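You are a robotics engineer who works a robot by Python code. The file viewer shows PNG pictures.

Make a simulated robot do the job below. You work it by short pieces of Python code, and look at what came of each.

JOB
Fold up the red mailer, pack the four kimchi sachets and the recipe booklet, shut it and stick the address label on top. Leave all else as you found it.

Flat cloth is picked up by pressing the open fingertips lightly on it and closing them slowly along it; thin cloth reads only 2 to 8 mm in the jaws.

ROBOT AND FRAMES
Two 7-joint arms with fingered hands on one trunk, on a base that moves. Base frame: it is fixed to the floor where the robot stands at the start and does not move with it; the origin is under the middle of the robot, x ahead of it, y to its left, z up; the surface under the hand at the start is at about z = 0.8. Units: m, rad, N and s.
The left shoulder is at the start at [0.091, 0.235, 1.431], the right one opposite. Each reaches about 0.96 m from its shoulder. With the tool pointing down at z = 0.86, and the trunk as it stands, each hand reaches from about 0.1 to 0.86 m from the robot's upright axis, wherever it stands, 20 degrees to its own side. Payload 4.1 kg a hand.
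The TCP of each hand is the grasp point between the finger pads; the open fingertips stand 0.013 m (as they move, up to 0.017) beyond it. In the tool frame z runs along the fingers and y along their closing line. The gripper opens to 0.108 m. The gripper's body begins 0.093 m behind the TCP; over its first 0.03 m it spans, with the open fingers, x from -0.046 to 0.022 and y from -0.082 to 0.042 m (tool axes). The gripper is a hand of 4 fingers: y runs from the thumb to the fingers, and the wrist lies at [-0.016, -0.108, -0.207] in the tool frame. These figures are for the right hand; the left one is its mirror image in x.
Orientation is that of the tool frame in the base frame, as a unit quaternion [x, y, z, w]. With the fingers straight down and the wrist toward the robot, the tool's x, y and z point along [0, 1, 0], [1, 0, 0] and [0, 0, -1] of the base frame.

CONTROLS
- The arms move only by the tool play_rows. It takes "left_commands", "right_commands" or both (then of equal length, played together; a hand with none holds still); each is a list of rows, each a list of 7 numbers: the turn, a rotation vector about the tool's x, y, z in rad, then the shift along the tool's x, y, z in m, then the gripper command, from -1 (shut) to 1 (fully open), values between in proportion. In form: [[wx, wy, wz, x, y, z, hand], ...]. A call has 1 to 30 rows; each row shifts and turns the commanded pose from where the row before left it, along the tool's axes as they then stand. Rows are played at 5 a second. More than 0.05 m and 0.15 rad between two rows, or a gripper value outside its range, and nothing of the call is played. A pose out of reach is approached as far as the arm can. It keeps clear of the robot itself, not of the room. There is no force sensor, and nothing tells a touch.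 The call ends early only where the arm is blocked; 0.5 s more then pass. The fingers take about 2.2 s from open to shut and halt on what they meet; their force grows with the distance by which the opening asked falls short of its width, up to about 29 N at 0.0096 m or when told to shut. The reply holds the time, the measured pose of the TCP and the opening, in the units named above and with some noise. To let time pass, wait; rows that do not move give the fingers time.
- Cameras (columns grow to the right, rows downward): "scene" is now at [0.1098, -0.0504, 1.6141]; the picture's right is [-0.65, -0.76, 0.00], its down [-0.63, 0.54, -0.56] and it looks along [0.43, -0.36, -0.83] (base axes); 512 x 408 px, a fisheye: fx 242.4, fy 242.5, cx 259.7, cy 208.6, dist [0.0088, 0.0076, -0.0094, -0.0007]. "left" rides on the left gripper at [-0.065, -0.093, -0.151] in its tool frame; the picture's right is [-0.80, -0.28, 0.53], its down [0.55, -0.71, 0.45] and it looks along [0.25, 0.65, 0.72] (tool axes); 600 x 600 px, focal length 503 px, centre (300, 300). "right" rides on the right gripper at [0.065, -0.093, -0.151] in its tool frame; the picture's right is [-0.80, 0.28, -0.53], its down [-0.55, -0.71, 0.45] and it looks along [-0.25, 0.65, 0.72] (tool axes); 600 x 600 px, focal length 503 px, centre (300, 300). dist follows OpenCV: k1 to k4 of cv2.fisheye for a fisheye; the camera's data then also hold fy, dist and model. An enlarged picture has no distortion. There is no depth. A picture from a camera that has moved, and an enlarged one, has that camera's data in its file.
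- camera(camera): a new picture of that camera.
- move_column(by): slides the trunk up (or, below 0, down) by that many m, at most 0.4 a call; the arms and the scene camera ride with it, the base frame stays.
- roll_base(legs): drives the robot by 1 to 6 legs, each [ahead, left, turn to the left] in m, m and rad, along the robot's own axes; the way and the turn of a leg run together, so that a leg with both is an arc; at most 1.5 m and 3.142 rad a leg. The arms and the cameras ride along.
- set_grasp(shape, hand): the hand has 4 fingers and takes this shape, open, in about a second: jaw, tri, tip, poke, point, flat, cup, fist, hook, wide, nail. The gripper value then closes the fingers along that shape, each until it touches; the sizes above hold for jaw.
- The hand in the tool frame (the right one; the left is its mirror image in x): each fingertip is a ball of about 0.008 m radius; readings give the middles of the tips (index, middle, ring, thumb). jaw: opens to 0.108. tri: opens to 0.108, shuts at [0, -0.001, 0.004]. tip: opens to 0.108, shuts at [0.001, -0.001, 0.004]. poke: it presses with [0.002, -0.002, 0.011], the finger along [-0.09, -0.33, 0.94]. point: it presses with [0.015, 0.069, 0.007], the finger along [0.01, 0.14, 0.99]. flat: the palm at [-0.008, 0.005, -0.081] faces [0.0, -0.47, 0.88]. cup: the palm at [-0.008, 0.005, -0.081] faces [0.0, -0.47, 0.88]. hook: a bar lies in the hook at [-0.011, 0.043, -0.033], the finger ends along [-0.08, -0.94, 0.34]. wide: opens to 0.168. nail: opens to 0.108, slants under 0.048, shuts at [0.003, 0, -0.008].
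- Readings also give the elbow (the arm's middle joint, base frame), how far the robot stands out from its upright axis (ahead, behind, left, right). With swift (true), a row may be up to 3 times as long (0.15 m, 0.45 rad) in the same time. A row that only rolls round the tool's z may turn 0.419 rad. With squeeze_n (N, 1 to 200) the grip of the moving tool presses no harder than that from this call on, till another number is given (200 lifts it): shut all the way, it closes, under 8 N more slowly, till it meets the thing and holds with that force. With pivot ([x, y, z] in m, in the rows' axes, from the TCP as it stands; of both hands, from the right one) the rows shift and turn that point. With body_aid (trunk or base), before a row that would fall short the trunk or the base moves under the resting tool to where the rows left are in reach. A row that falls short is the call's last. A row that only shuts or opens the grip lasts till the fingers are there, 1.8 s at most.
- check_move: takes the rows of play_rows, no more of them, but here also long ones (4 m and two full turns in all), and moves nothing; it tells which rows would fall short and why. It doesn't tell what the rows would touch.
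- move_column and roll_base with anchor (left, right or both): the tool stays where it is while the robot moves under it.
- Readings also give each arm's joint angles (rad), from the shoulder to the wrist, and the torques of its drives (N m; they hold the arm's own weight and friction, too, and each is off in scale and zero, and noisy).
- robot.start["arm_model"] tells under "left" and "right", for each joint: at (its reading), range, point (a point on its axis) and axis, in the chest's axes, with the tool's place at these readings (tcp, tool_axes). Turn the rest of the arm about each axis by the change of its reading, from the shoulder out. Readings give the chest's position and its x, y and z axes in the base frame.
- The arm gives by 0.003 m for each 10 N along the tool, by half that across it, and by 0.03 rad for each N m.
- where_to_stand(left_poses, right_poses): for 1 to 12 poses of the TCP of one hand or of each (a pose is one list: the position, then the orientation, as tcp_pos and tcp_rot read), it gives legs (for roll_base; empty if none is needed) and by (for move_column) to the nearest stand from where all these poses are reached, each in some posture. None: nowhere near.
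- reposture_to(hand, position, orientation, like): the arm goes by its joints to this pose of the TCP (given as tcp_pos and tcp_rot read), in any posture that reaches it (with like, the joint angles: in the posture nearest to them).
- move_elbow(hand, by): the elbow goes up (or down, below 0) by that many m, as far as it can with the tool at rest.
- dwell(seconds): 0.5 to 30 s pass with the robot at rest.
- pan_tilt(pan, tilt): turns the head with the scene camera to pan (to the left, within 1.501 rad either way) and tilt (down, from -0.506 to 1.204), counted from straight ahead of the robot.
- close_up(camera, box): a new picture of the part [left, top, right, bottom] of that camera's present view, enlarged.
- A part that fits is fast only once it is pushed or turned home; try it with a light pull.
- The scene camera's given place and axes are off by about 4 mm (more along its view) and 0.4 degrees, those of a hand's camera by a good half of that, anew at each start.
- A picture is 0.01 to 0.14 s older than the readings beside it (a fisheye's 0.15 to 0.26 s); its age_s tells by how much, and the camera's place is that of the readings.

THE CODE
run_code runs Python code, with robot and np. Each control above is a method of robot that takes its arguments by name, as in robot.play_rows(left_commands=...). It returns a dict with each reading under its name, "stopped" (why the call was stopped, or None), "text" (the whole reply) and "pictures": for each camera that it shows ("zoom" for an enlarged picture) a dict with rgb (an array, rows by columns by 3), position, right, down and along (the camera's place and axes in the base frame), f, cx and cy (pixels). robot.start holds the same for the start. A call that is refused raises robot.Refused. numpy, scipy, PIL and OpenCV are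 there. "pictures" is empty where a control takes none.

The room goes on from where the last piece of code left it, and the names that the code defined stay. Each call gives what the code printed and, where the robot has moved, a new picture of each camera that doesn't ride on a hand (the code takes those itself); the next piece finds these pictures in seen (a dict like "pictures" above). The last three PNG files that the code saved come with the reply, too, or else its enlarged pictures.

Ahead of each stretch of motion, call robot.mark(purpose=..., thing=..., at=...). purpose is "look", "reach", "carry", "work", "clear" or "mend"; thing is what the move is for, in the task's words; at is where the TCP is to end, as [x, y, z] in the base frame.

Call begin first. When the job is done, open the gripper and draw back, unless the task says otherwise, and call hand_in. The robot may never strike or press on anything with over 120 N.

Request:
begin()

```text
The code runs in /workdir/runs/start0.
t: 0.0
left_tcp_pos: [0.5548, -0.0835, 1.0935]
left_tcp_rot: [0.707, 0.707, 0.0, -0.002]
left_opening: 0.1077
left_shape: jaw
left_fingertips: [[-0.0097, 0.0612, 0.0037], [0.0104, 0.0609, 0.0037], [0.0278, 0.0614, 0.0001], [0.0064, -0.0615, 0.0028]]
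left_joint angles: [1.271, 0.382, -1.227, 1.737, -2.475, 1.602, -1.613]
left_joint torques: [24.14, 3.72, 11.07, 1.62, -0.26, 0.09, -0.09]
left_elbow: [0.4583, 0.2683, 1.3327]
right_tcp_pos: [0.3846, -0.4977, 1.0484]
right_tcp_rot: [0.707, 0.707, 0.0, -0.001]
right_opening: 0.1076
right_shape: jaw
right_fingertips: [[0.0084, 0.0608, 0.0035], [-0.0102, 0.0622, 0.0045], [-0.028, 0.0625, 0.0001], [-0.0064, -0.0605, 0.0021]]
right_joint angles: [-0.778, 1.824, -0.218, 2.157, -0.234, -0.363, 1.906]
right_joint torques: [3.91, 12.0, 5.52, 2.34, -0.32, -0.11, 0.07]
right_elbow: [0.0566, -0.6165, 1.497]
trunk travel left (down, up): [-0.923, 0.017]
robot x, y, heading: [0.0013, -0.0017, 0.0]
stands out: [0.638, 0.289, 0.328, 0.687]
chest position: [0.0045, -0.0036, 1.4161]
chest axes: [[1.0, 0.0, -0.003], [0.0, 1.0, 0.0023], [0.003, -0.0023, 1.0]]
head pan, tilt: [-0.705, 0.97]
at 0 s; pictures: scene
```

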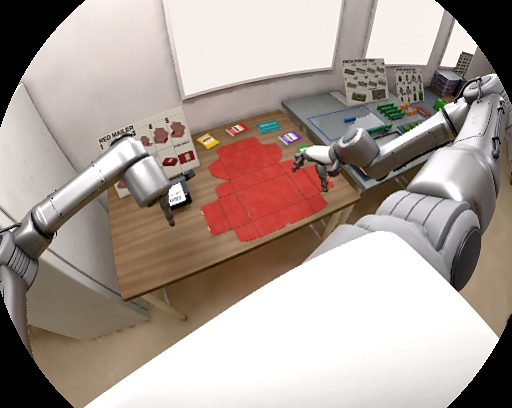

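```python
import json
print(robot.start.keys())
print(robot.start['text'])
print(robot.start['arm_model'])
r=robot.close_up(camera='scene', box=[90,95,220,205])
print(r['text'])
r=robot.close_up(camera='scene', box=[185,105,345,250])
r=robot.close_up(camera='scene', box=[330,45,460,140])
```

```text
dict_keys(['stopped', 'text', 't', 'left_tcp_pos', 'left_tcp_rot', 'left_opening', 'left_shape', 'left_fingertips', 'left_joint angles', 'left_joint torques', 'left_elbow', 'right_tcp_pos', 'right_tcp_rot', 'right_opening', 'right_shape', 'right_fingertips', 'right_joint angles', 'right_joint torques', 'right_elbow', 'trunk travel left (down, up)', 'robot x, y, heading', 'stands out', 'chest position', 'chest axes', 'head pan, tilt', 'pictures', 'arm_model'])
t: 0.0
left_tcp_pos: [0.5548, -0.0835, 1.0935]
left_tcp_rot: [0.707, 0.707, 0.0, -0.002]
left_opening: 0.1077
left_shape: jaw
left_fingertips: [[-0.0097, 0.0612, 0.0037], [0.0104, 0.0609, 0.0037], [0.0278, 0.0614, 0.0001], [0.0064, -0.0615, 0.0028]]
left_joint angles: [1.271, 0.382, -1.227, 1.737, -2.475, 1.602, -1.613]
left_joint torques: [24.14, 3.72, 11.07, 1.62, -0.26, 0.09, -0.09]
left_elbow: [0.4583, 0.2683, 1.3327]
right_tcp_pos: [0.3846, -0.4977, 1.0484]
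right_tcp_rot: [0.707, 0.707, 0.0, -0.001]
right_opening: 0.1076
right_shape: jaw
right_fingertips: [[0.0084, 0.0608, 0.0035], [-0.0102, 0.0622, 0.0045], [-0.028, 0.0625, 0.0001], [-0.0064, -0.0605, 0.0021]]
right_joint angles: [-0.778, 1.824, -0.218, 2.157, -0.234, -0.363, 1.906]
right_joint torques: [3.91, 12.0, 5.52, 2.34, -0.32, -0.11, 0.07]
right_elbow: [0.0566, -0.6165, 1.497]
trunk travel left (down, up): [-0.923, 0.017]
robot x, y, heading: [0.0013, -0.0017, 0.0]
stands out: [0.638, 0.289, 0.328, 0.687]
chest position: [0.0045, -0.0036, 1.4161]
chest axes: [[1.0, 0.0, -0.003], [0.0, 1.0, 0.0023], [0.003, -0.0023, 1.0]]
head pan, tilt: [-0.705, 0.97]
{'left': {'at': [1.27077, 0.3817, -1.22627, 1.73608, -2.47418, 1.60239, -1.61234], 'range': [[-1.15192, 2.96706], [-0.40143, 2.56563], [-2.56563, 2.56563], [0.03491, 2.51327], [-2.86234, 2.86234], [-2.00713, 2.00713], [-3.00197, 3.00197]], 'point': [[0.0657, 0.1689, 0.0001], [0.0864, 0.238, 0.0147], [0.1959, 0.2568, -0.0146], [0.4567, 0.2698, -0.0825], [0.4888, 0.1644, -0.0846], [0.4401, -0.0626, -0.112], [0.4734, -0.0628, -0.1558]], 'axis': [[0.0009, -0.956, -0.2934], [0.2927, -0.2803, 0.9142], [-0.9529, -0.1644, 0.2547], [-0.2488, -0.0556, -0.967], [-0.0139, 0.9985, -0.0538], [0.7949, 0.0437, 0.6052], [-0.6059, 0.0027, 0.7955]], 'slides': [False, False, False, False, False, False, False], 'tcp': [0.5494, -0.0795, -0.3184], 'tool_axes': [[-0.0001, 1.0, -0.0035], [1.0, 0.0002, 0.0051], [0.0051, -0.0035, -1.0]]}, 'right': {'at': [-0.77877, 1.82317, -0.21852, 2.15653, -0.2337, -0.36216, 1.9052], 'range': [[-1.15192, 2.96706], [-0.40143, 2.56563], [-2.56563, 2.56563], [0.03491, 2.51327], [-2.86234, 2.86234], [-2.00713, 2.00713], [-3.00197, 3.00197]], 'point': [[0.0657, -0.1625, 0.0009], [0.0504, -0.2342, 0.007], [0.0465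, -0.3449, 0.0374], [0.0545, -0.6107, 0.0831], [0.1131, -0.6051, -0.0102], [0.2683, -0.5089, -0.1561], [0.3016, -0.509, -0.1999]], 'axis': [[-0.0009, -0.9547, 0.2977], [-0.7138, 0.2091, 0.6684], [-0.0343, -0.9637, 0.2649], [0.8377, 0.1169, 0.5335], [0.4731, 0.3327, -0.8158], [0.7517, 0.3305, 0.5708], [0.6053, -0.0019, -0.796]], 'slides': [False, False, False, False, False, False, False], 'tcp': [0.3774, -0.4932, -0.3626], 'tool_axes': [[-0.0007, 1.0, -0.003], [1.0, 0.0008, 0.0043], [0.0043, -0.003, -1.0]]}}
2.79 times; it has an f, cx and cy of its own
at 0 s; pictures: 002_zoom.png, 003_zoom.png, 004_zoom.png
```

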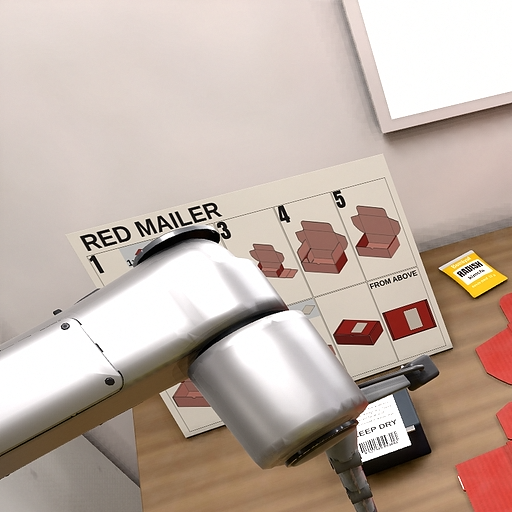

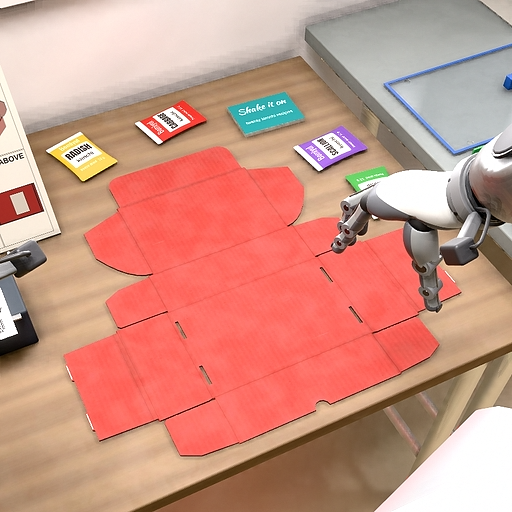

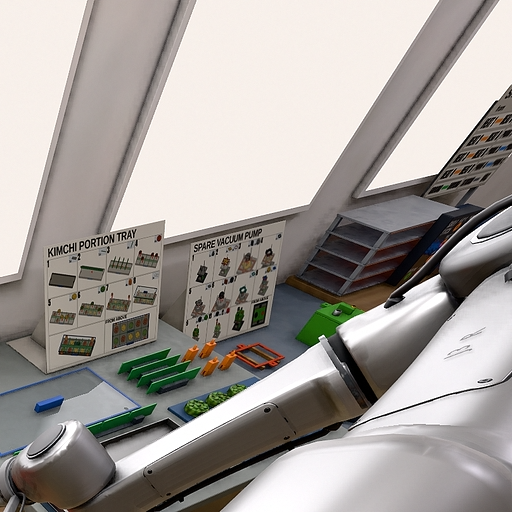

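```python
from PIL import Image
import cv2, os
from scipy.spatial.transform import Rotation as R
def save(p,name):
    Image.fromarray(np.asarray(p['rgb']).astype(np.uint8)).save(name)
P={}
for c in ['left','right']:
    r=robot.camera(camera=c)
    p=r['pictures'][c]; P[c+'0']=p
    print({k:v for k,v in p.items() if k!='rgb'})
    save(p,c+'0.png')
p=robot.start['pictures']['scene']; P['scene0']=p
print({k:v for k,v in p.items() if k!='rgb'})
print(os.getcwd(), os.listdir('.'))
```

```text
{'position': array([ 0.4626, -0.1489,  1.2441]), 'right': array([-0.2823, -0.7987, -0.5314]), 'down': array([-0.7067,  0.5478, -0.4479]), 'along': array([ 0.6488,  0.2491, -0.7191]), 'f': 503.3, 'cx': 300.0, 'cy': 300.0, 'age_s': 0.04}
{'position': array([ 0.2908, -0.4349,  1.201 ]), 'right': array([ 0.2836, -0.7993,  0.5299]), 'down': array([-0.7063, -0.5479, -0.4483]), 'along': array([ 0.6486, -0.2471, -0.7199]), 'f': 503.3, 'cx': 300.0, 'cy': 300.0, 'age_s': 0.049}
{'position': array([ 0.1098, -0.0504,  1.6141]), 'right': array([-6.487e-01, -7.611e-01,  3.000e-04]), 'down': array([-0.6297,  0.5365, -0.5618]), 'along': array([ 0.4274, -0.3646, -0.8273]), 'f': 242.4, 'cx': 259.7, 'cy': 208.6, 'fy': 242.5, 'dist': array([ 0.0088,  0.0076, -0.0094, -0.0007]), 'model': 'fisheye', 'age_s': 0.191}
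/workdir/runs/start0 ['now.json', '.link', 'left0.png', '.new', '.mark', '.shown', 'right0.png', 'printed.txt', 'pics']
at 0 s; pictures: left0.png, right0.png
```

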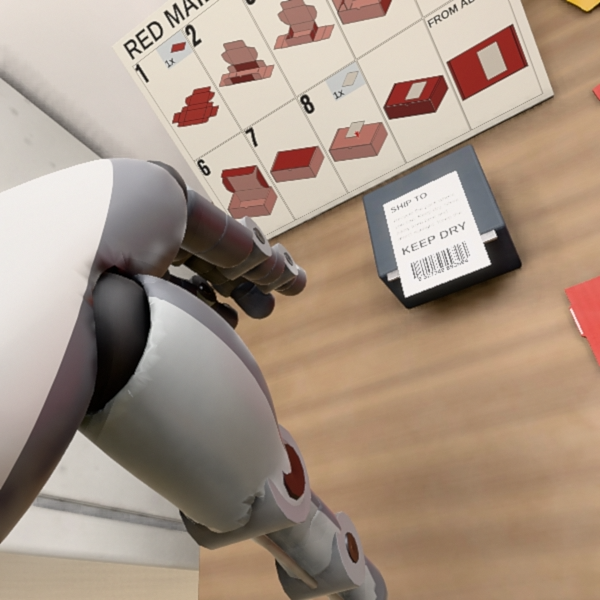

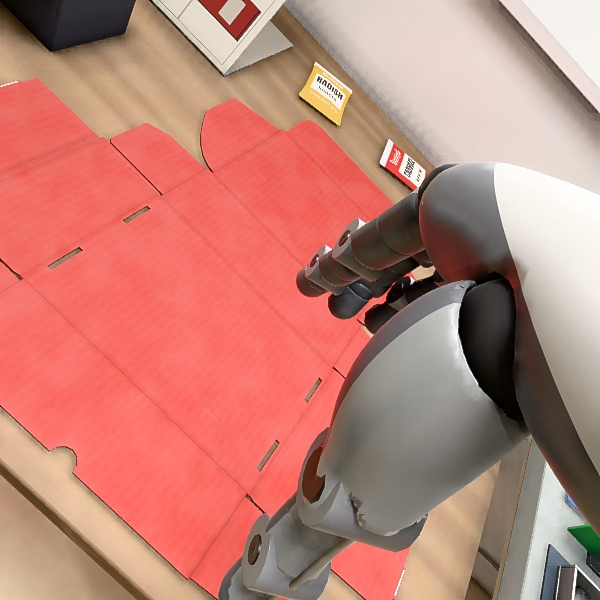

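```python
r=robot.close_up(camera='left', box=[110,0,400,260]); save(r['pictures']['zoom'],'a.png')
r=robot.close_up(camera='left', box=[290,0,560,200]); save(r['pictures']['zoom'],'b.png')
r=robot.close_up(camera='left', box=[345,135,535,325]); save(r['pictures']['zoom'],'c.png'); P['disp0']=r['pictures']['zoom']
```

```text
at 0 s; pictures: a.png, b.png, c.png
```

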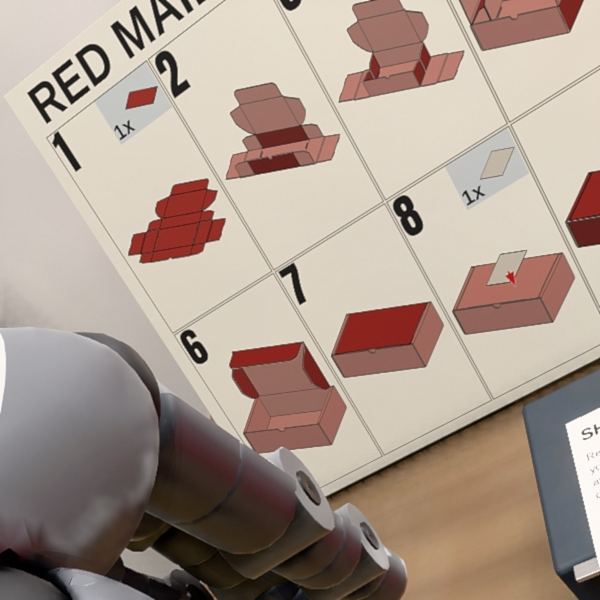

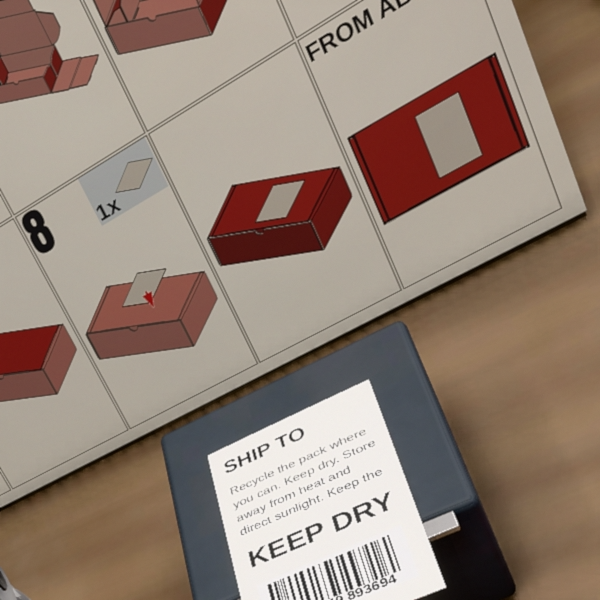

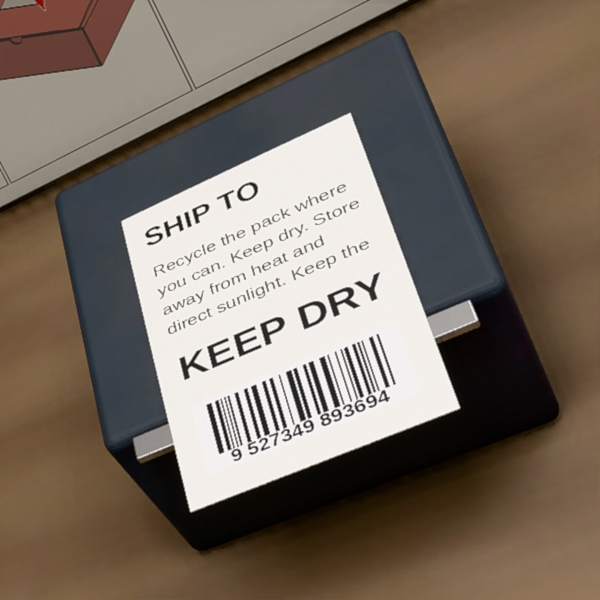

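```python
ims=[]
for b in [[200,15,300,115],[255,0,355,100],[315,0,415,100],[200,135,300,235],[250,115,350,215],[435,15,535,115]]:
    r=robot.close_up(camera='left', box=b); ims.append(r['pictures']['zoom']['rgb'])
Image.fromarray(np.vstack([np.hstack(ims[:3]),np.hstack(ims[3:])]).astype(np.uint8)).save('a.png')
ims=[]
for b in [[140,115,180,155],[160,110,200,150],[130,105,200,175]]:
    r=robot.close_up(camera='scene', box=b); ims.append(r['pictures']['zoom']['rgb']); print(r['text'])
Image.fromarray(np.hstack(ims).astype(np.uint8)).save('b.png')
```

```text
7.88 times; it has an f, cx and cy of its own
7.88 times; it has an f, cx and cy of its own
5.54 times; it has an f, cx and cy of its own
at 0 s; pictures: a.png, b.png
```

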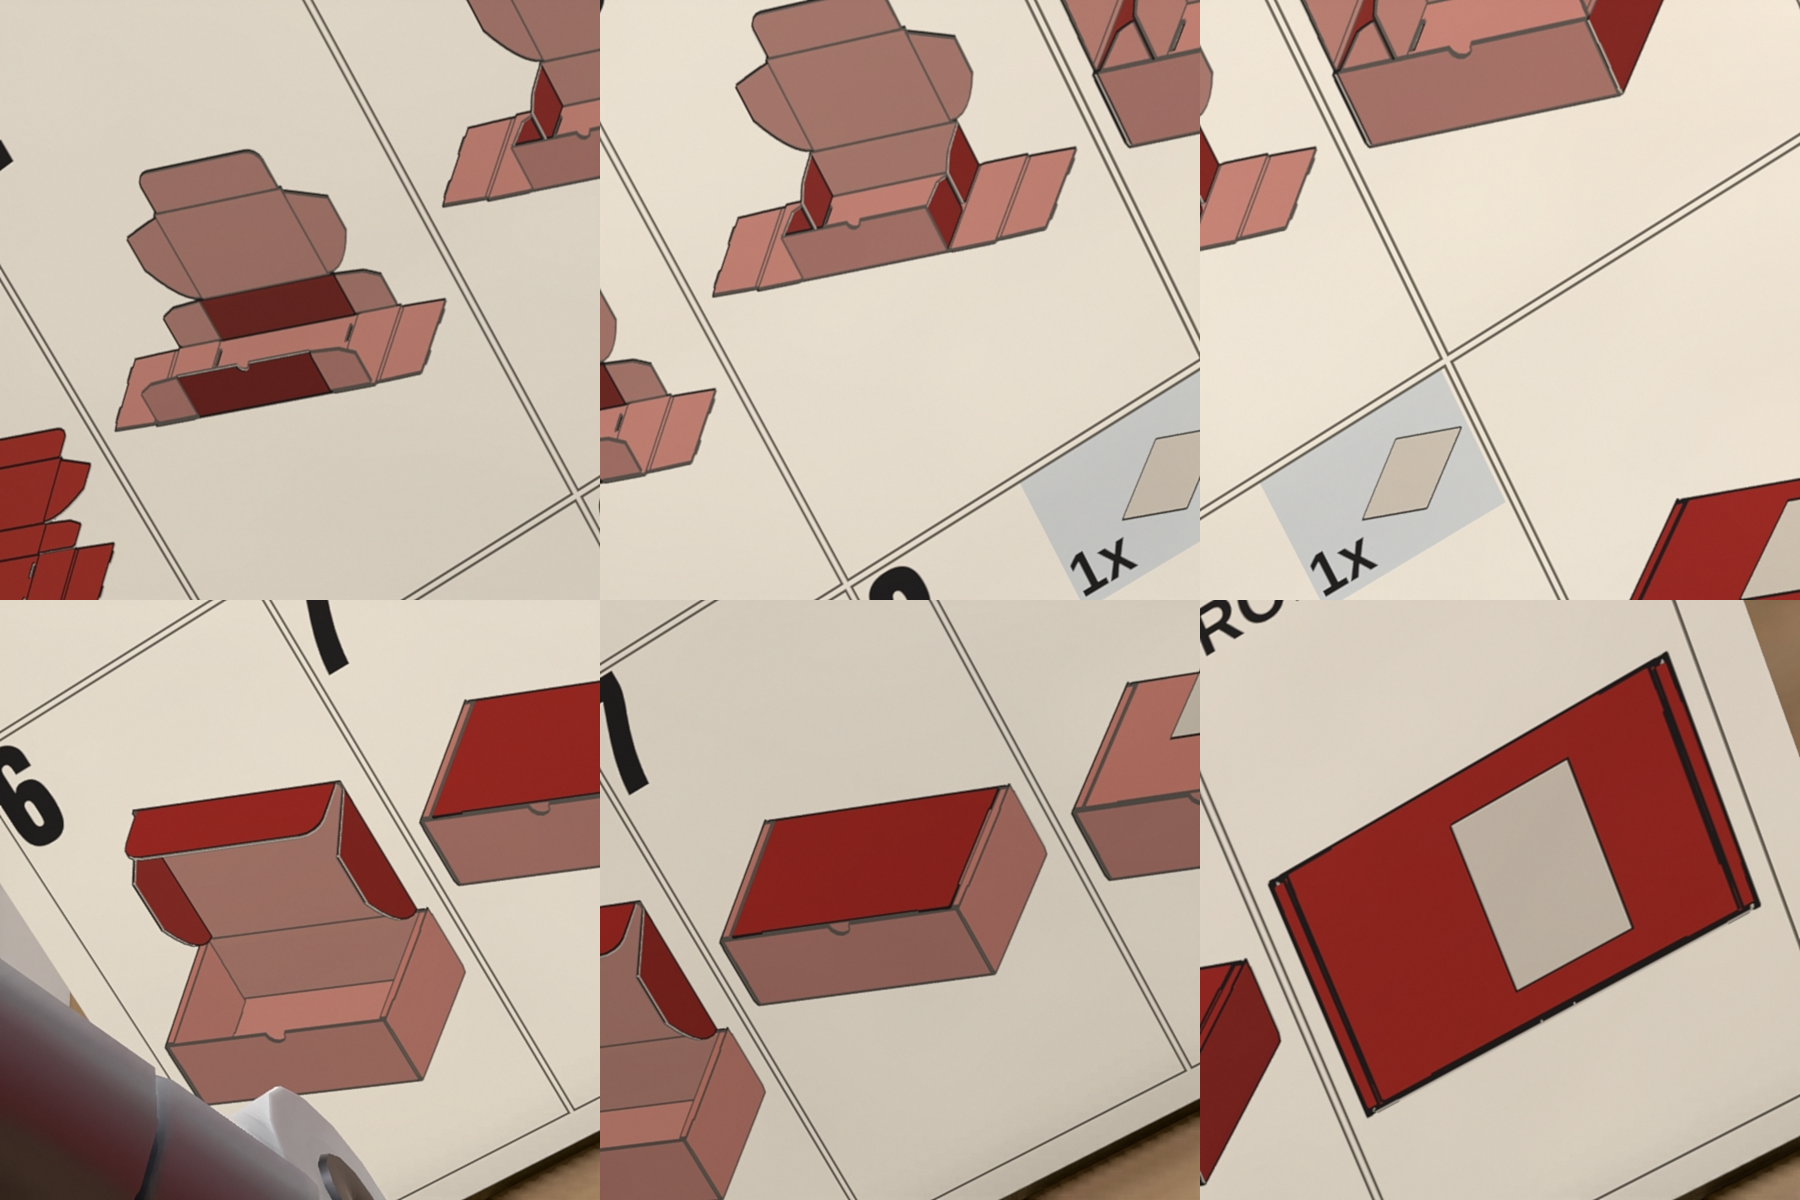

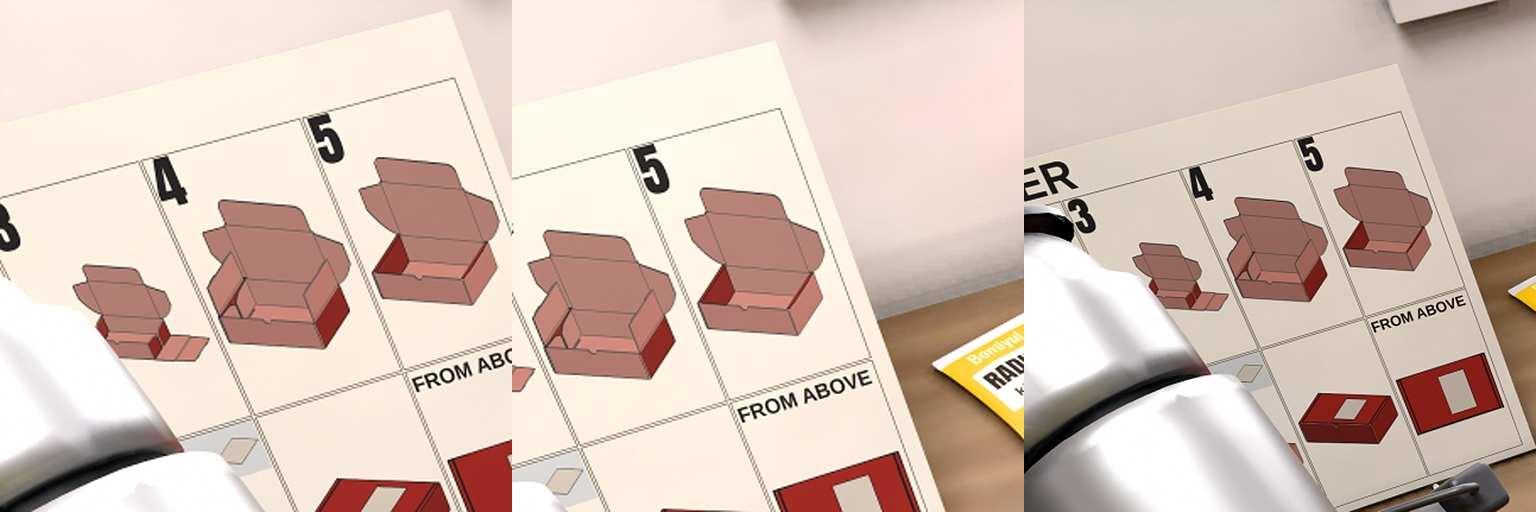

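```python
def proj(p,X):
    X=np.asarray(X,float); d=X-p['position']
    x=d@p['right']; y=d@p['down']; z=d@p['along']
    if p.get('model')=='fisheye':
        r=np.hypot(x,y); th=np.arctan2(r,z); k=p['dist']
        td=th*(1+k[0]*th**2+k[1]*th**4+k[2]*th**6+k[3]*th**8)
        s=td/np.maximum(r,1e-9)
        return np.stack([p['cx']+p['f']*x*s,p['cy']+p['fy']*y*s],-1)
    z=np.where(z>1e-4,z,np.nan)
    return np.stack([p['cx']+p['f']*x/z,p['cy']+p['f']*y/z],-1)
def ray(p,u,v):
    if p.get('model')=='fisheye':
        a=(u-p['cx'])/p['f']; b=(v-p['cy'])/p['fy']; td=np.hypot(a,b); th=td; k=p['dist']
        for _ in range(20): th=td/(1+k[0]*th**2+k[1]*th**4+k[2]*th**6+k[3]*th**8)
        s=np.sin(th)/max(td,1e-9); d=p['right']*a*s+p['down']*b*s+p['along']*np.cos(th)
    else:
        d=p['right']*(u-p['cx'])/p['f']+p['down']*(v-p['cy'])/p['f']+p['along']
    return d/np.linalg.norm(d)
def onz(p,u,v,z):
    d=ray(p,u,v); return p['position']+d*(z-p['position'][2])/d[2]
def tri(obs):
    A=np.zeros((3,3)); b=np.zeros(3)
    for p,u,v in obs:
        d=ray(p,u,v); M=np.eye(3)-np.outer(d,d); A+=M; b+=M@p['position']
    X=np.linalg.solve(A,b)
    return X,[float(np.linalg.norm(np.cross(X-p['position'],ray(p,u,v)))) for p,u,v in obs]
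def ortho(ps,x0,x1,y0,y1,z,res=0.001,grid=0.05):
    # picture: up = +x, right = -y
    xs=np.arange(x1,x0,-res); ys=np.arange(y1,y0,-res)
    Xg,Yg=np.meshgrid(xs,ys,indexing='ij'); W=np.stack([Xg,Yg,np.full_like(Xg,z)],-1)
    out=np.zeros(Xg.shape+(3,),np.uint8)
    for p in ps:
        uv=np.nan_to_num(proj(p,W),nan=-1e3).astype(np.float32); im=np.asarray(p['rgb']).astype(np.uint8)
        o=cv2.remap(im,uv[...,0]-0.5,uv[...,1]-0.5,cv2.INTER_CUBIC)
        m=(uv[...,0]>1)&(uv[...,1]>1)&(uv[...,0]<im.shape[1]-1)&(uv[...,1]<im.shape[0]-1)
        out[m]=o[m]
    if grid:
        ov=out.copy()
        for x in np.arange(np.ceil(x0/grid)*grid,x1,grid):
            r_=int(round((x1-x)/res)); cv2.line(ov,(0,r_),(out.shape[1],r_),(0,255,255),1); cv2.putText(out,'%.2f'%x,(2,r_-2),0,0.45,(0,0,255),1);cv2.putText(ov,'%.2f'%x,(2,r_-2),0,0.45,(0,0,255),1)
        for y in np.arange(np.ceil(y0/grid)*grid,y1,grid):
            c_=int(round((y1-y)/res)); cv2.line(ov,(c_,0),(c_,out.shape[0]),(0,255,255),1); cv2.putText(out,'%.2f'%y,(c_+2,12),0,0.45,(0,0,255),1);cv2.putText(ov,'%.2f'%y,(c_+2,12),0,0.45,(0,0,255),1)
        out=cv2.addWeighted(out,0.7,ov,0.3,0)
    return out
def zoom(cam,box):
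    return robot.close_up(camera=cam,box=[int(b) for b in box])['pictures']['zoom']
Z0=[zoom('scene',[90,90,370,310])]
for u in range(150,330,55):
    for v in range(105,250,55):
        Z0.append(zoom('scene',[u,v,u+70,v+70]))
Image.fromarray(ortho(Z0,0.15,1.05,-0.95,0.25,0.8)).save('a.png')
Image.fromarray(ortho([P['right0'],P['left0']],0.15,1.05,-0.95,0.25,0.8)).save('b.png')
```

```text
at 0 s; pictures: a.png, b.png
```

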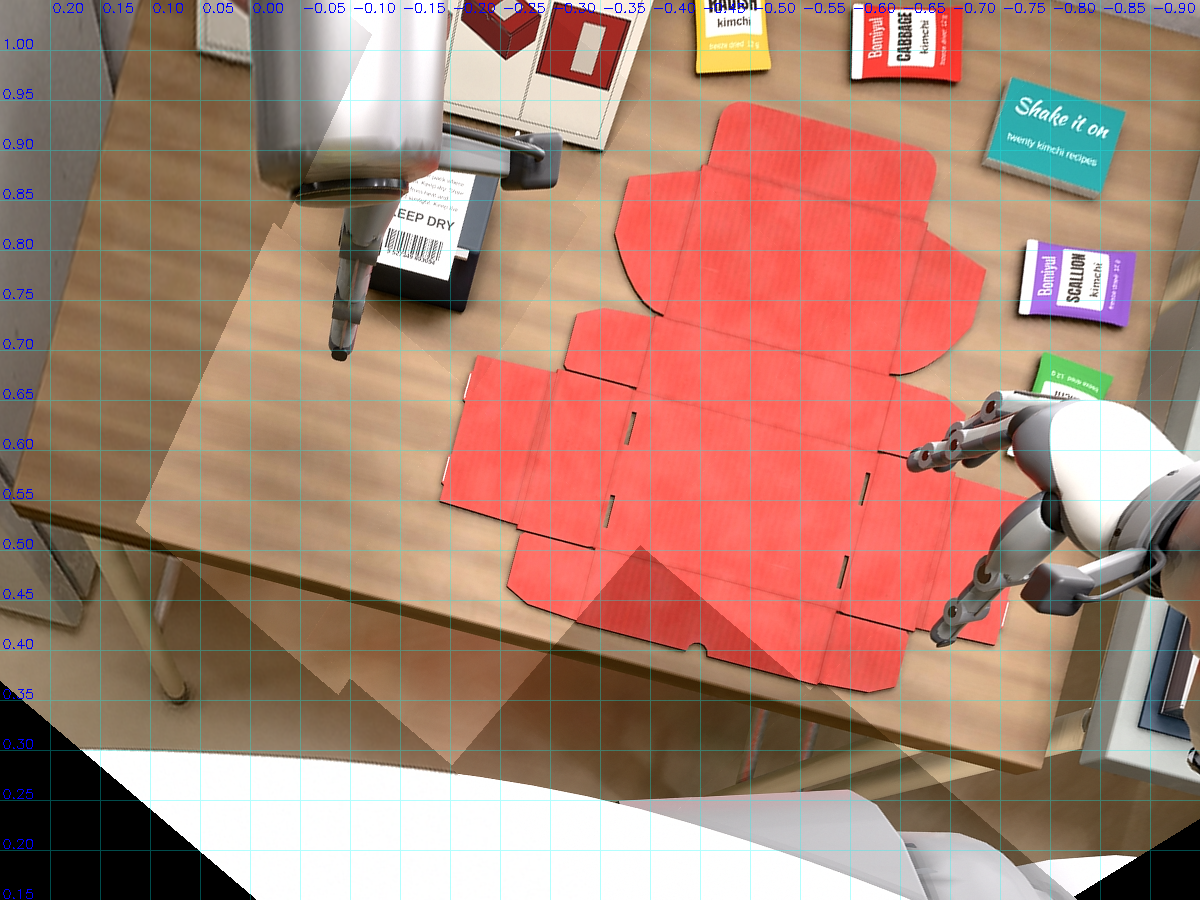

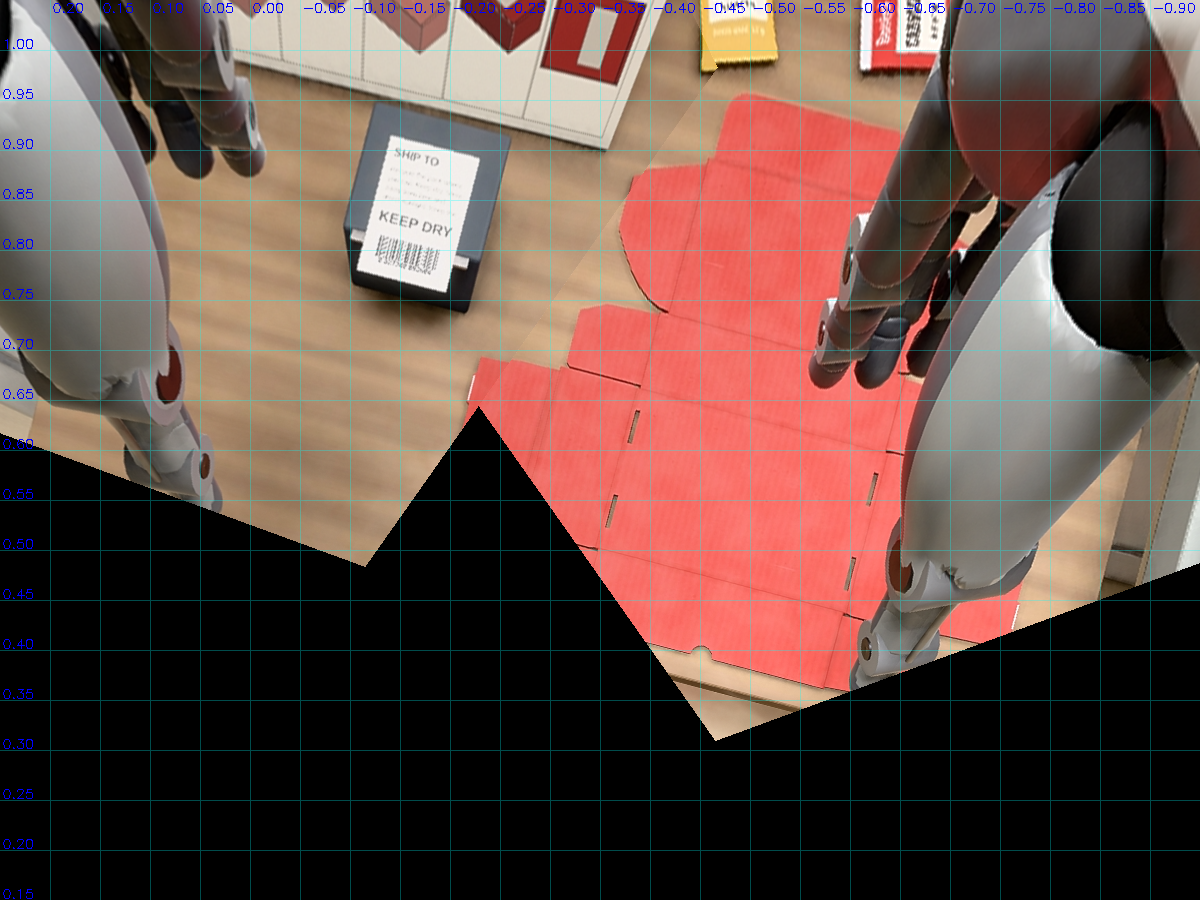

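```python
ims=[]
for b in [[20,400,120,500],[180,90,280,190],[0,60,100,160],[0,220,100,320],[90,115,190,215],[230,370,330,470]]:
    ims.append(zoom('right',b)['rgb'])
Image.fromarray(np.vstack([np.hstack(ims[:3]),np.hstack(ims[3:])]).astype(np.uint8)).save('a.png')
ims=[]
for b in [[195,200,240,245],[225,210,270,255],[295,185,340,230],[200,140,245,185],[250,115,295,160],[190,120,255,160]]:
    ims.append(zoom('scene',b)['rgb'])
Image.fromarray(np.vstack([np.hstack(ims[:3]),np.hstack(ims[3:])]).astype(np.uint8)).save('b.png')
save(zoom('left',[520,270,600,370]),'c.png')
```

```text
at 0 s; pictures: a.png, b.png, c.png
```

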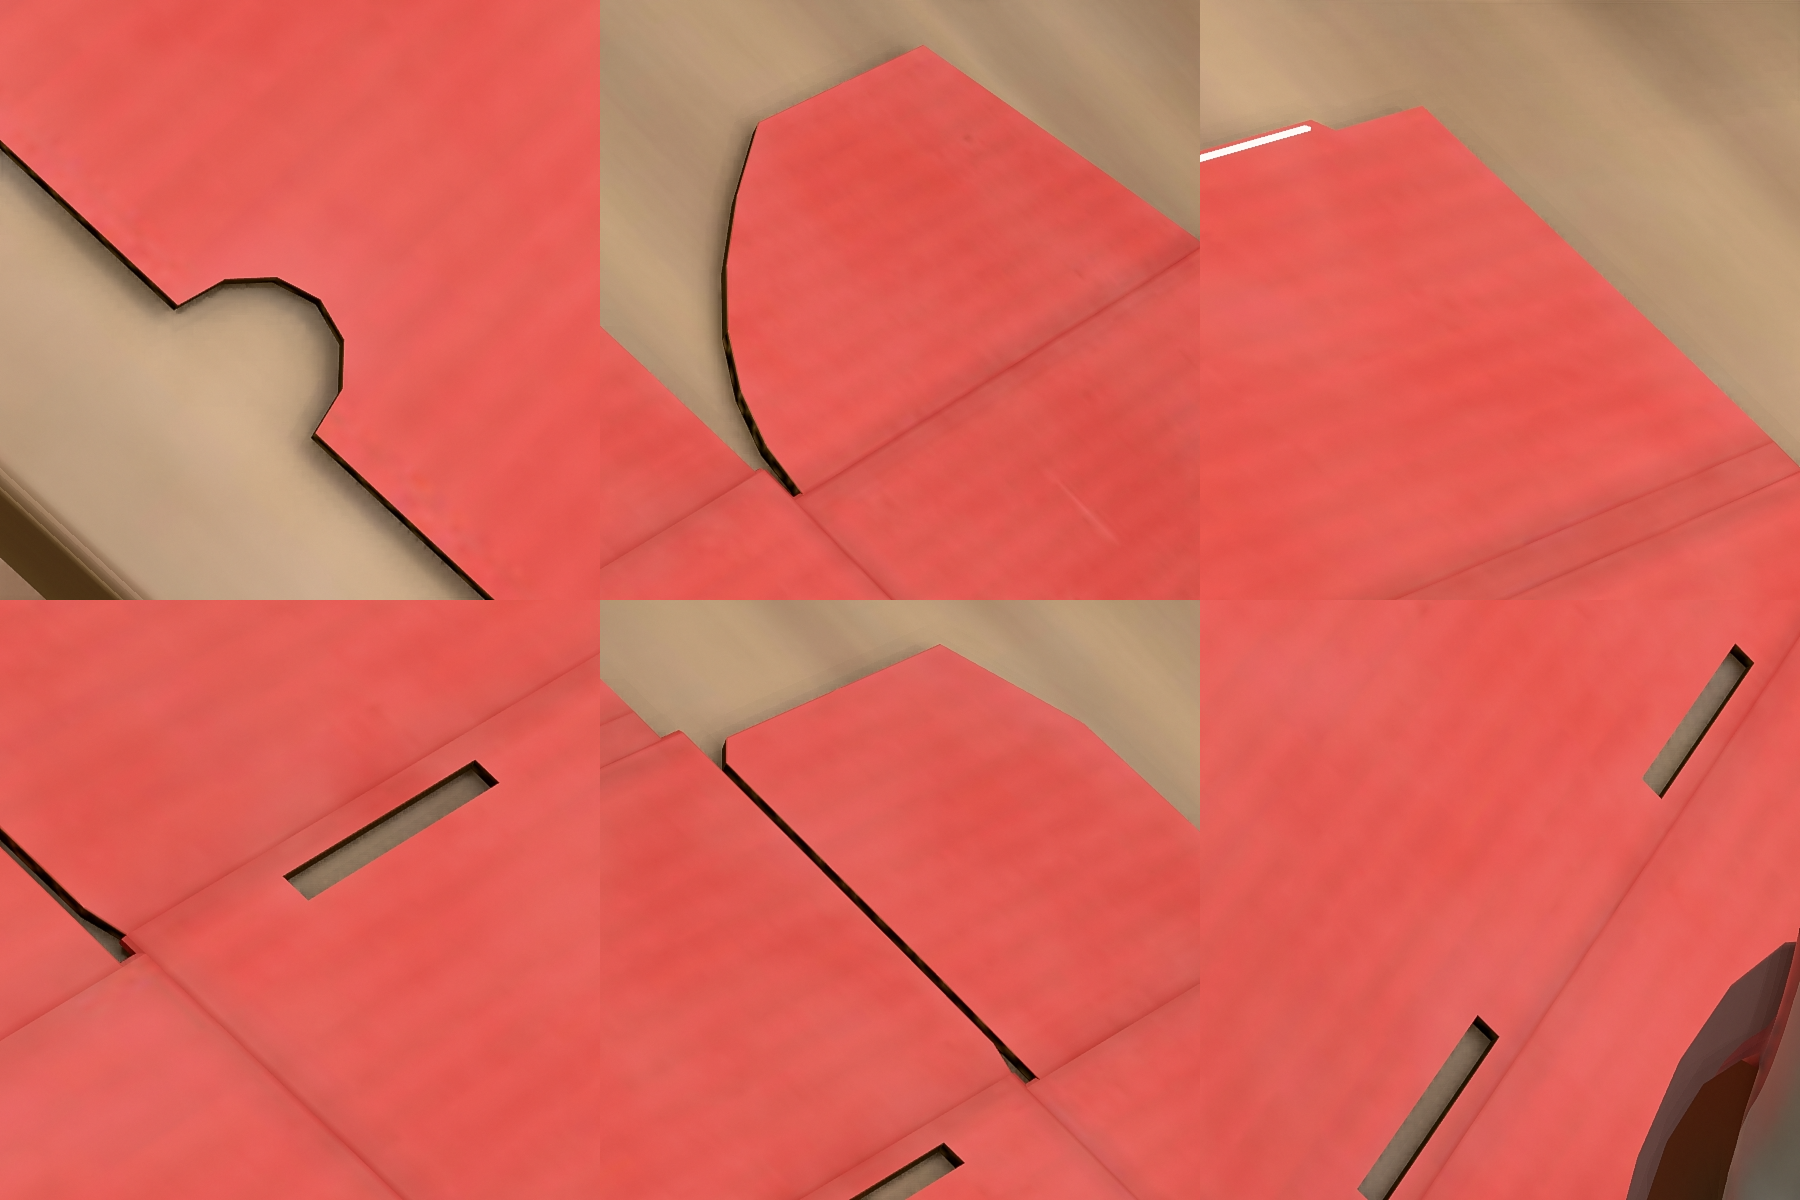

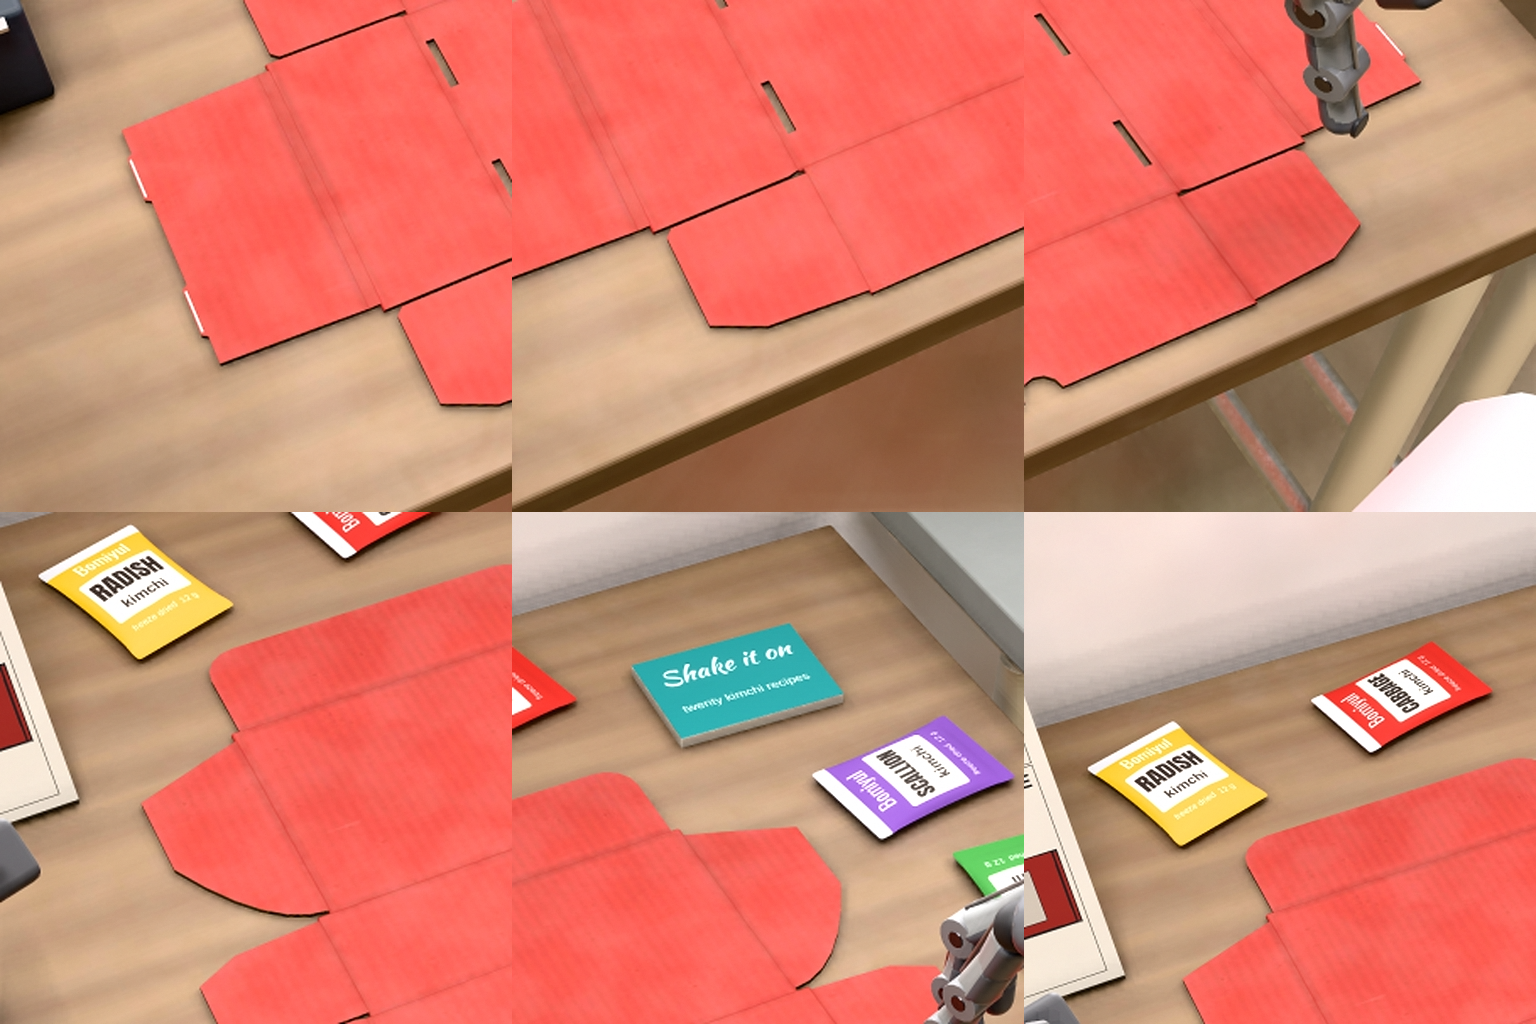

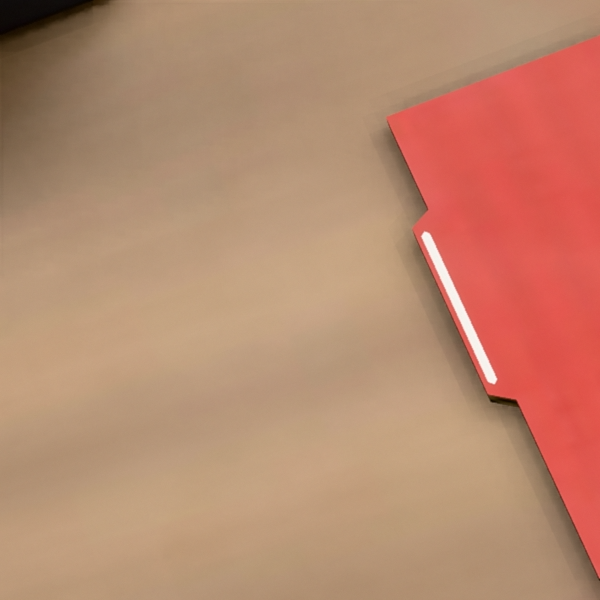

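```python
def ortho2(ps,O,th,u0,u1,v0,v1,z,res=0.0005,grid=0.02):
    us=np.arange(u1,u0,-res); vs=np.arange(v1,v0,-res)
    U,V=np.meshgrid(us,vs,indexing='ij'); c,s=np.cos(th),np.sin(th)
    W=np.stack([O[0]+c*U-s*V,O[1]+s*U+c*V,np.full_like(U,z)],-1)
    out=np.zeros(U.shape+(3,),np.uint8)
    for p in ps:
        uv=np.nan_to_num(proj(p,W),nan=-1e3).astype(np.float32); im=np.asarray(p['rgb']).astype(np.uint8)
        o=cv2.remap(im,uv[...,0]-0.5,uv[...,1]-0.5,cv2.INTER_CUBIC)
        m=(uv[...,0]>2)&(uv[...,1]>2)&(uv[...,0]<im.shape[1]-2)&(uv[...,1]<im.shape[0]-2)
        out[m]=o[m]
    if grid:
        ov=out.copy()
        for x in np.arange(np.ceil(u0/grid)*grid,u1,grid):
            r_=int(round((u1-x)/res)); cv2.line(ov,(0,r_),(out.shape[1],r_),(0,255,255),1)
            for o_ in (ov,out): cv2.putText(o_,'%d'%round(x*1000),(2,r_-2),0,0.4,(0,0,255),1)
        for y in np.arange(np.ceil(v0/grid)*grid,v1,grid):
            c_=int(round((v1-y)/res)); cv2.line(ov,(c_,0),(c_,out.shape[0]),(0,255,255),1)
            for o_ in (ov,out): cv2.putText(o_,'%d'%round(y*1000),(c_+2,12),0,0.4,(0,0,255),1)
        out=cv2.addWeighted(out,0.8,ov,0.2,0)
    return out
ZR=[P['right0']]
for u in range(0,480,120):
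    for v in range(60,560,120):
        ZR.append(zoom('right',[u,min(v,450),u+150,min(v,450)+150]))
Image.fromarray(ortho2(Z0,(0.547,-0.487),-0.25,-0.2,0.42,-0.33,0.33,0.802)).save('a.png')
Image.fromarray(ortho2(ZR,(0.547,-0.487),-0.25,-0.2,0.42,-0.33,0.33,0.802)).save('b.png')
```

```text
at 0 s; pictures: a.png, b.png
```

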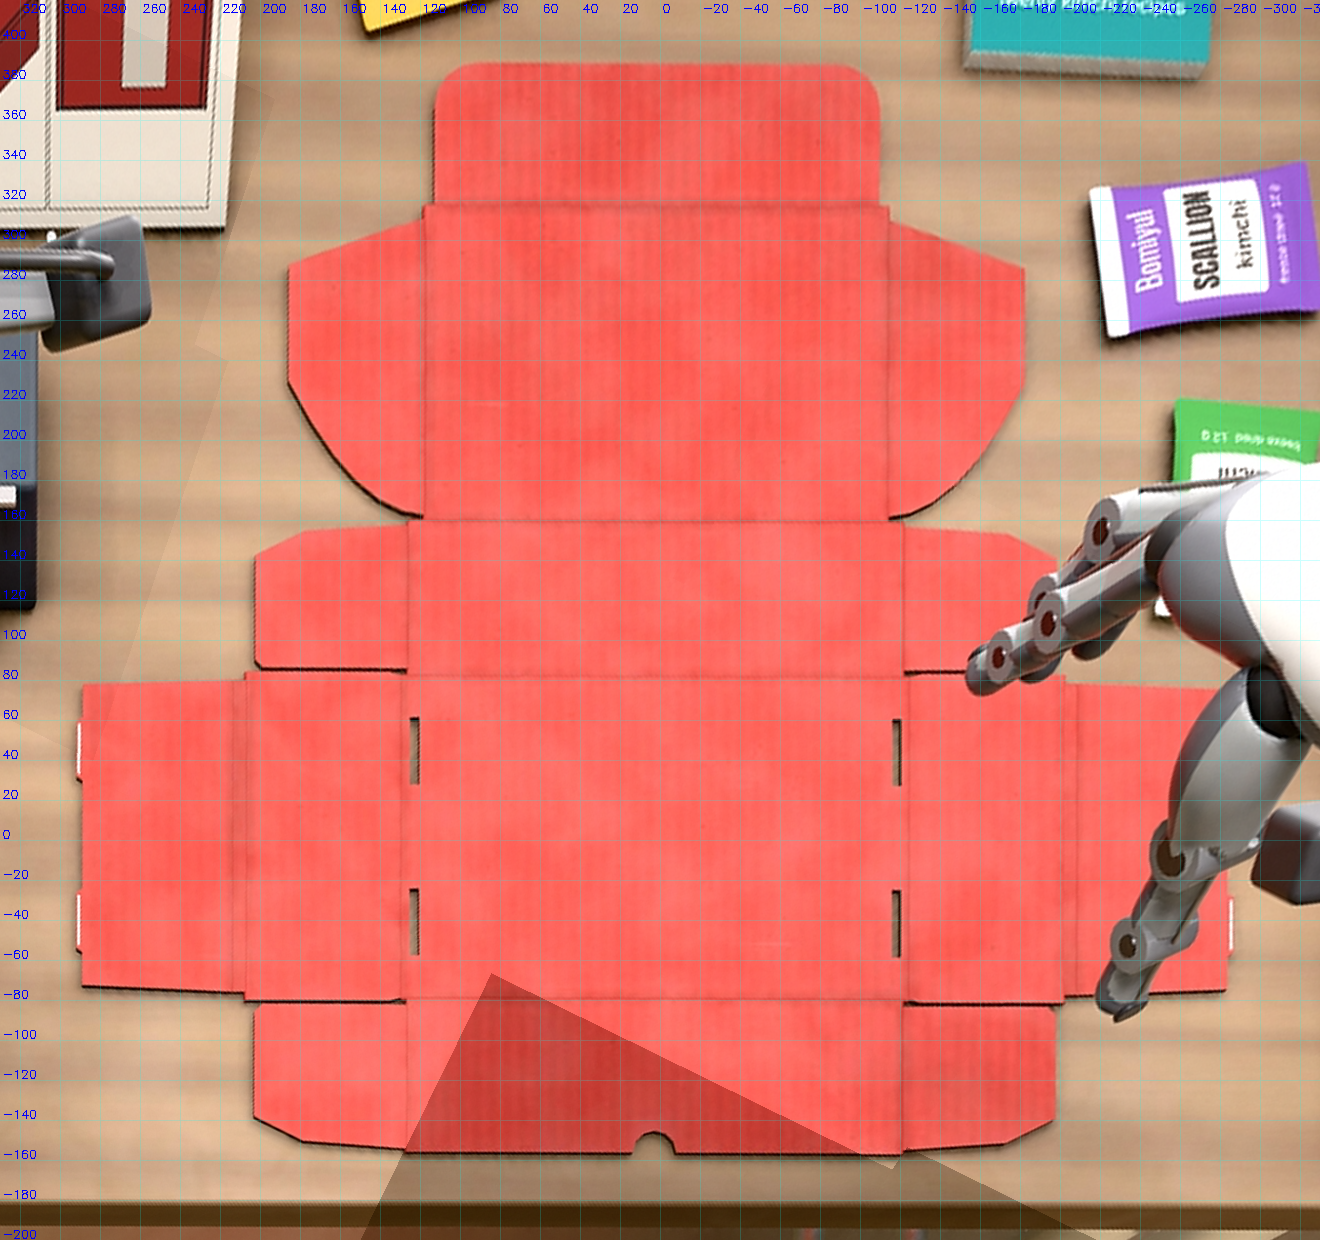

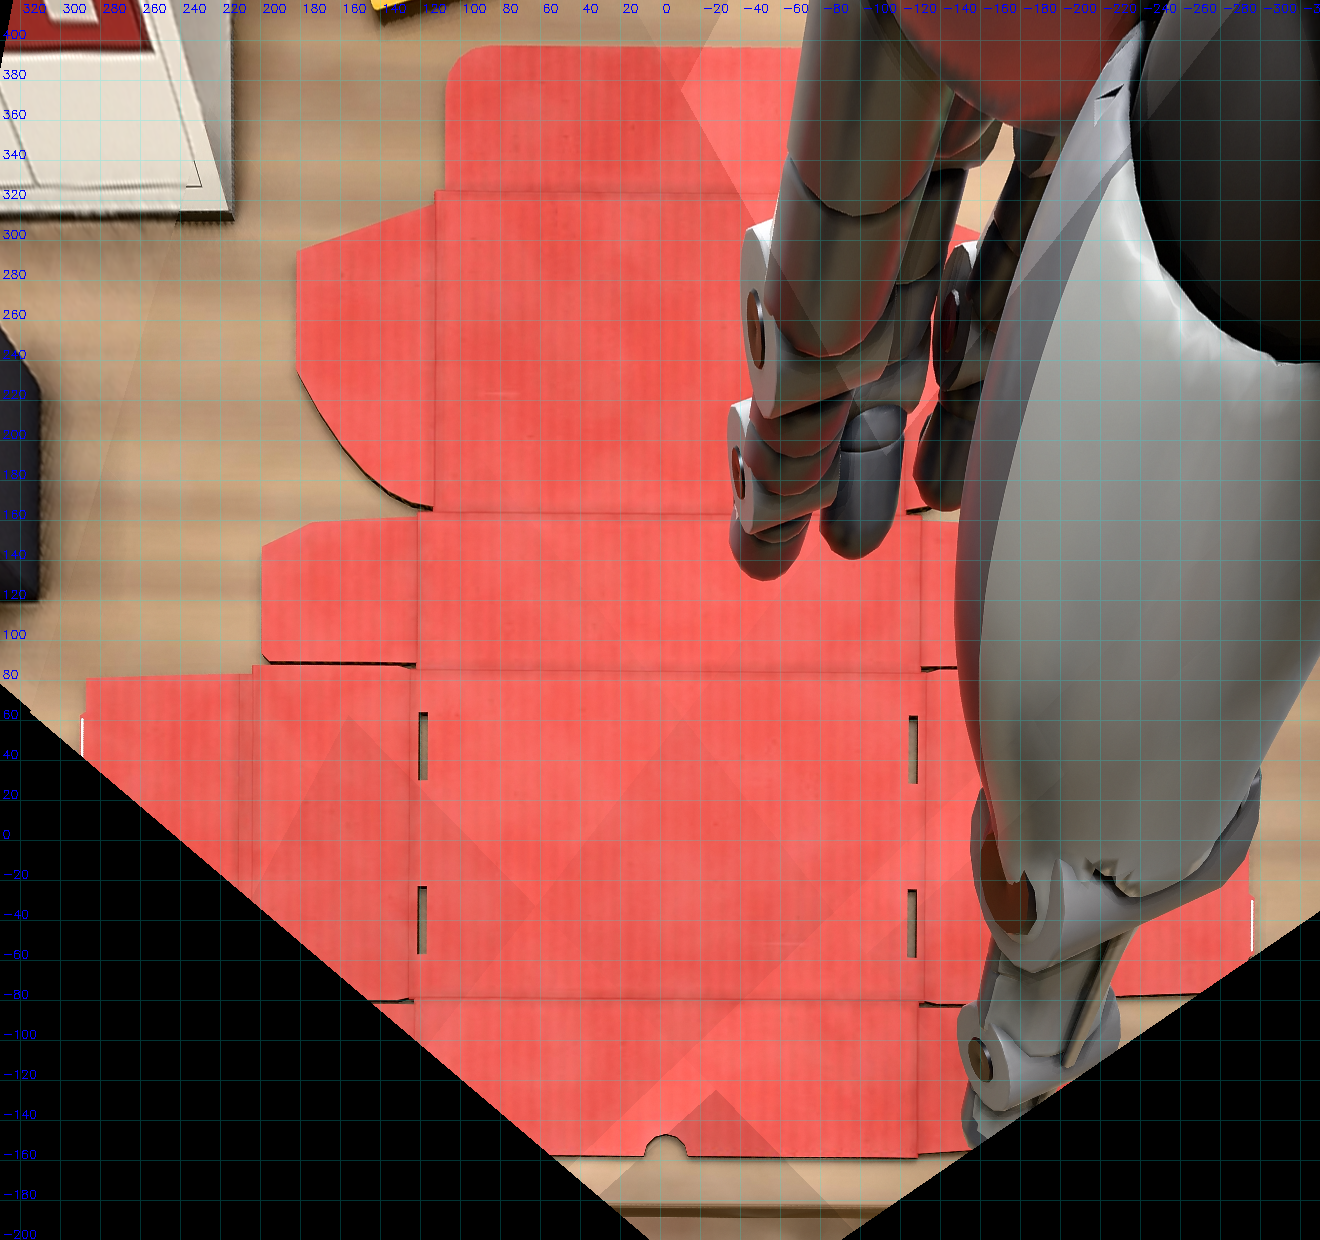

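```python
ims=[]
s=robot.start
def Rm(q): return R.from_quat(q).as_matrix()
def tips(s,h):
    return np.array(s[h+'_tcp_pos'])+np.array(s[h+'_fingertips'])@Rm(s[h+'_tcp_rot']).T
for h in ['right','left']:
    print(proj(P['scene0'],tips(s,h)), proj(P[h+'0'],tips(s,h)))
for b in [[285,150,320,185],[305,165,340,200],[285,120,385,200],[150,195,185,230],[120,150,200,230],[155,175,195,215]]:
    ims.append(zoom('scene',b)['rgb'])
Image.fromarray(np.vstack([np.hstack(ims[:3]),np.hstack(ims[3:])]).astype(np.uint8)).save('a.png')
ims=[]
for c,b in [('right',[285,225,405,345]),('right',[210,480,330,600]),('left',[195,225,315,345])]:
    ims.append(zoom(c,b)['rgb'])
Image.fromarray(np.hstack(ims).astype(np.uint8)).save('b.png')
```

```text
[[295.49713454 169.45837827]
 [299.05365035 166.84676442]
 [302.80123553 163.46262893]
 [326.60935206 189.30897433]] [[310.15854241 279.13592801]
 [341.76111343 300.62538544]
 [377.31221376 316.93381328]
 [242.34959981 580.86923884]]
[[158.28322551 192.47408305]
 [152.58876568 196.16427792]
 [147.12676411 198.49052135]
 [172.31085264 223.18251785]] [[287.22933501 280.53803282]
 [252.37164443 305.52278   ]
 [218.03915809 321.86211359]
 [352.37156763 593.42363757]]
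at 0 s; pictures: a.png, b.png
```

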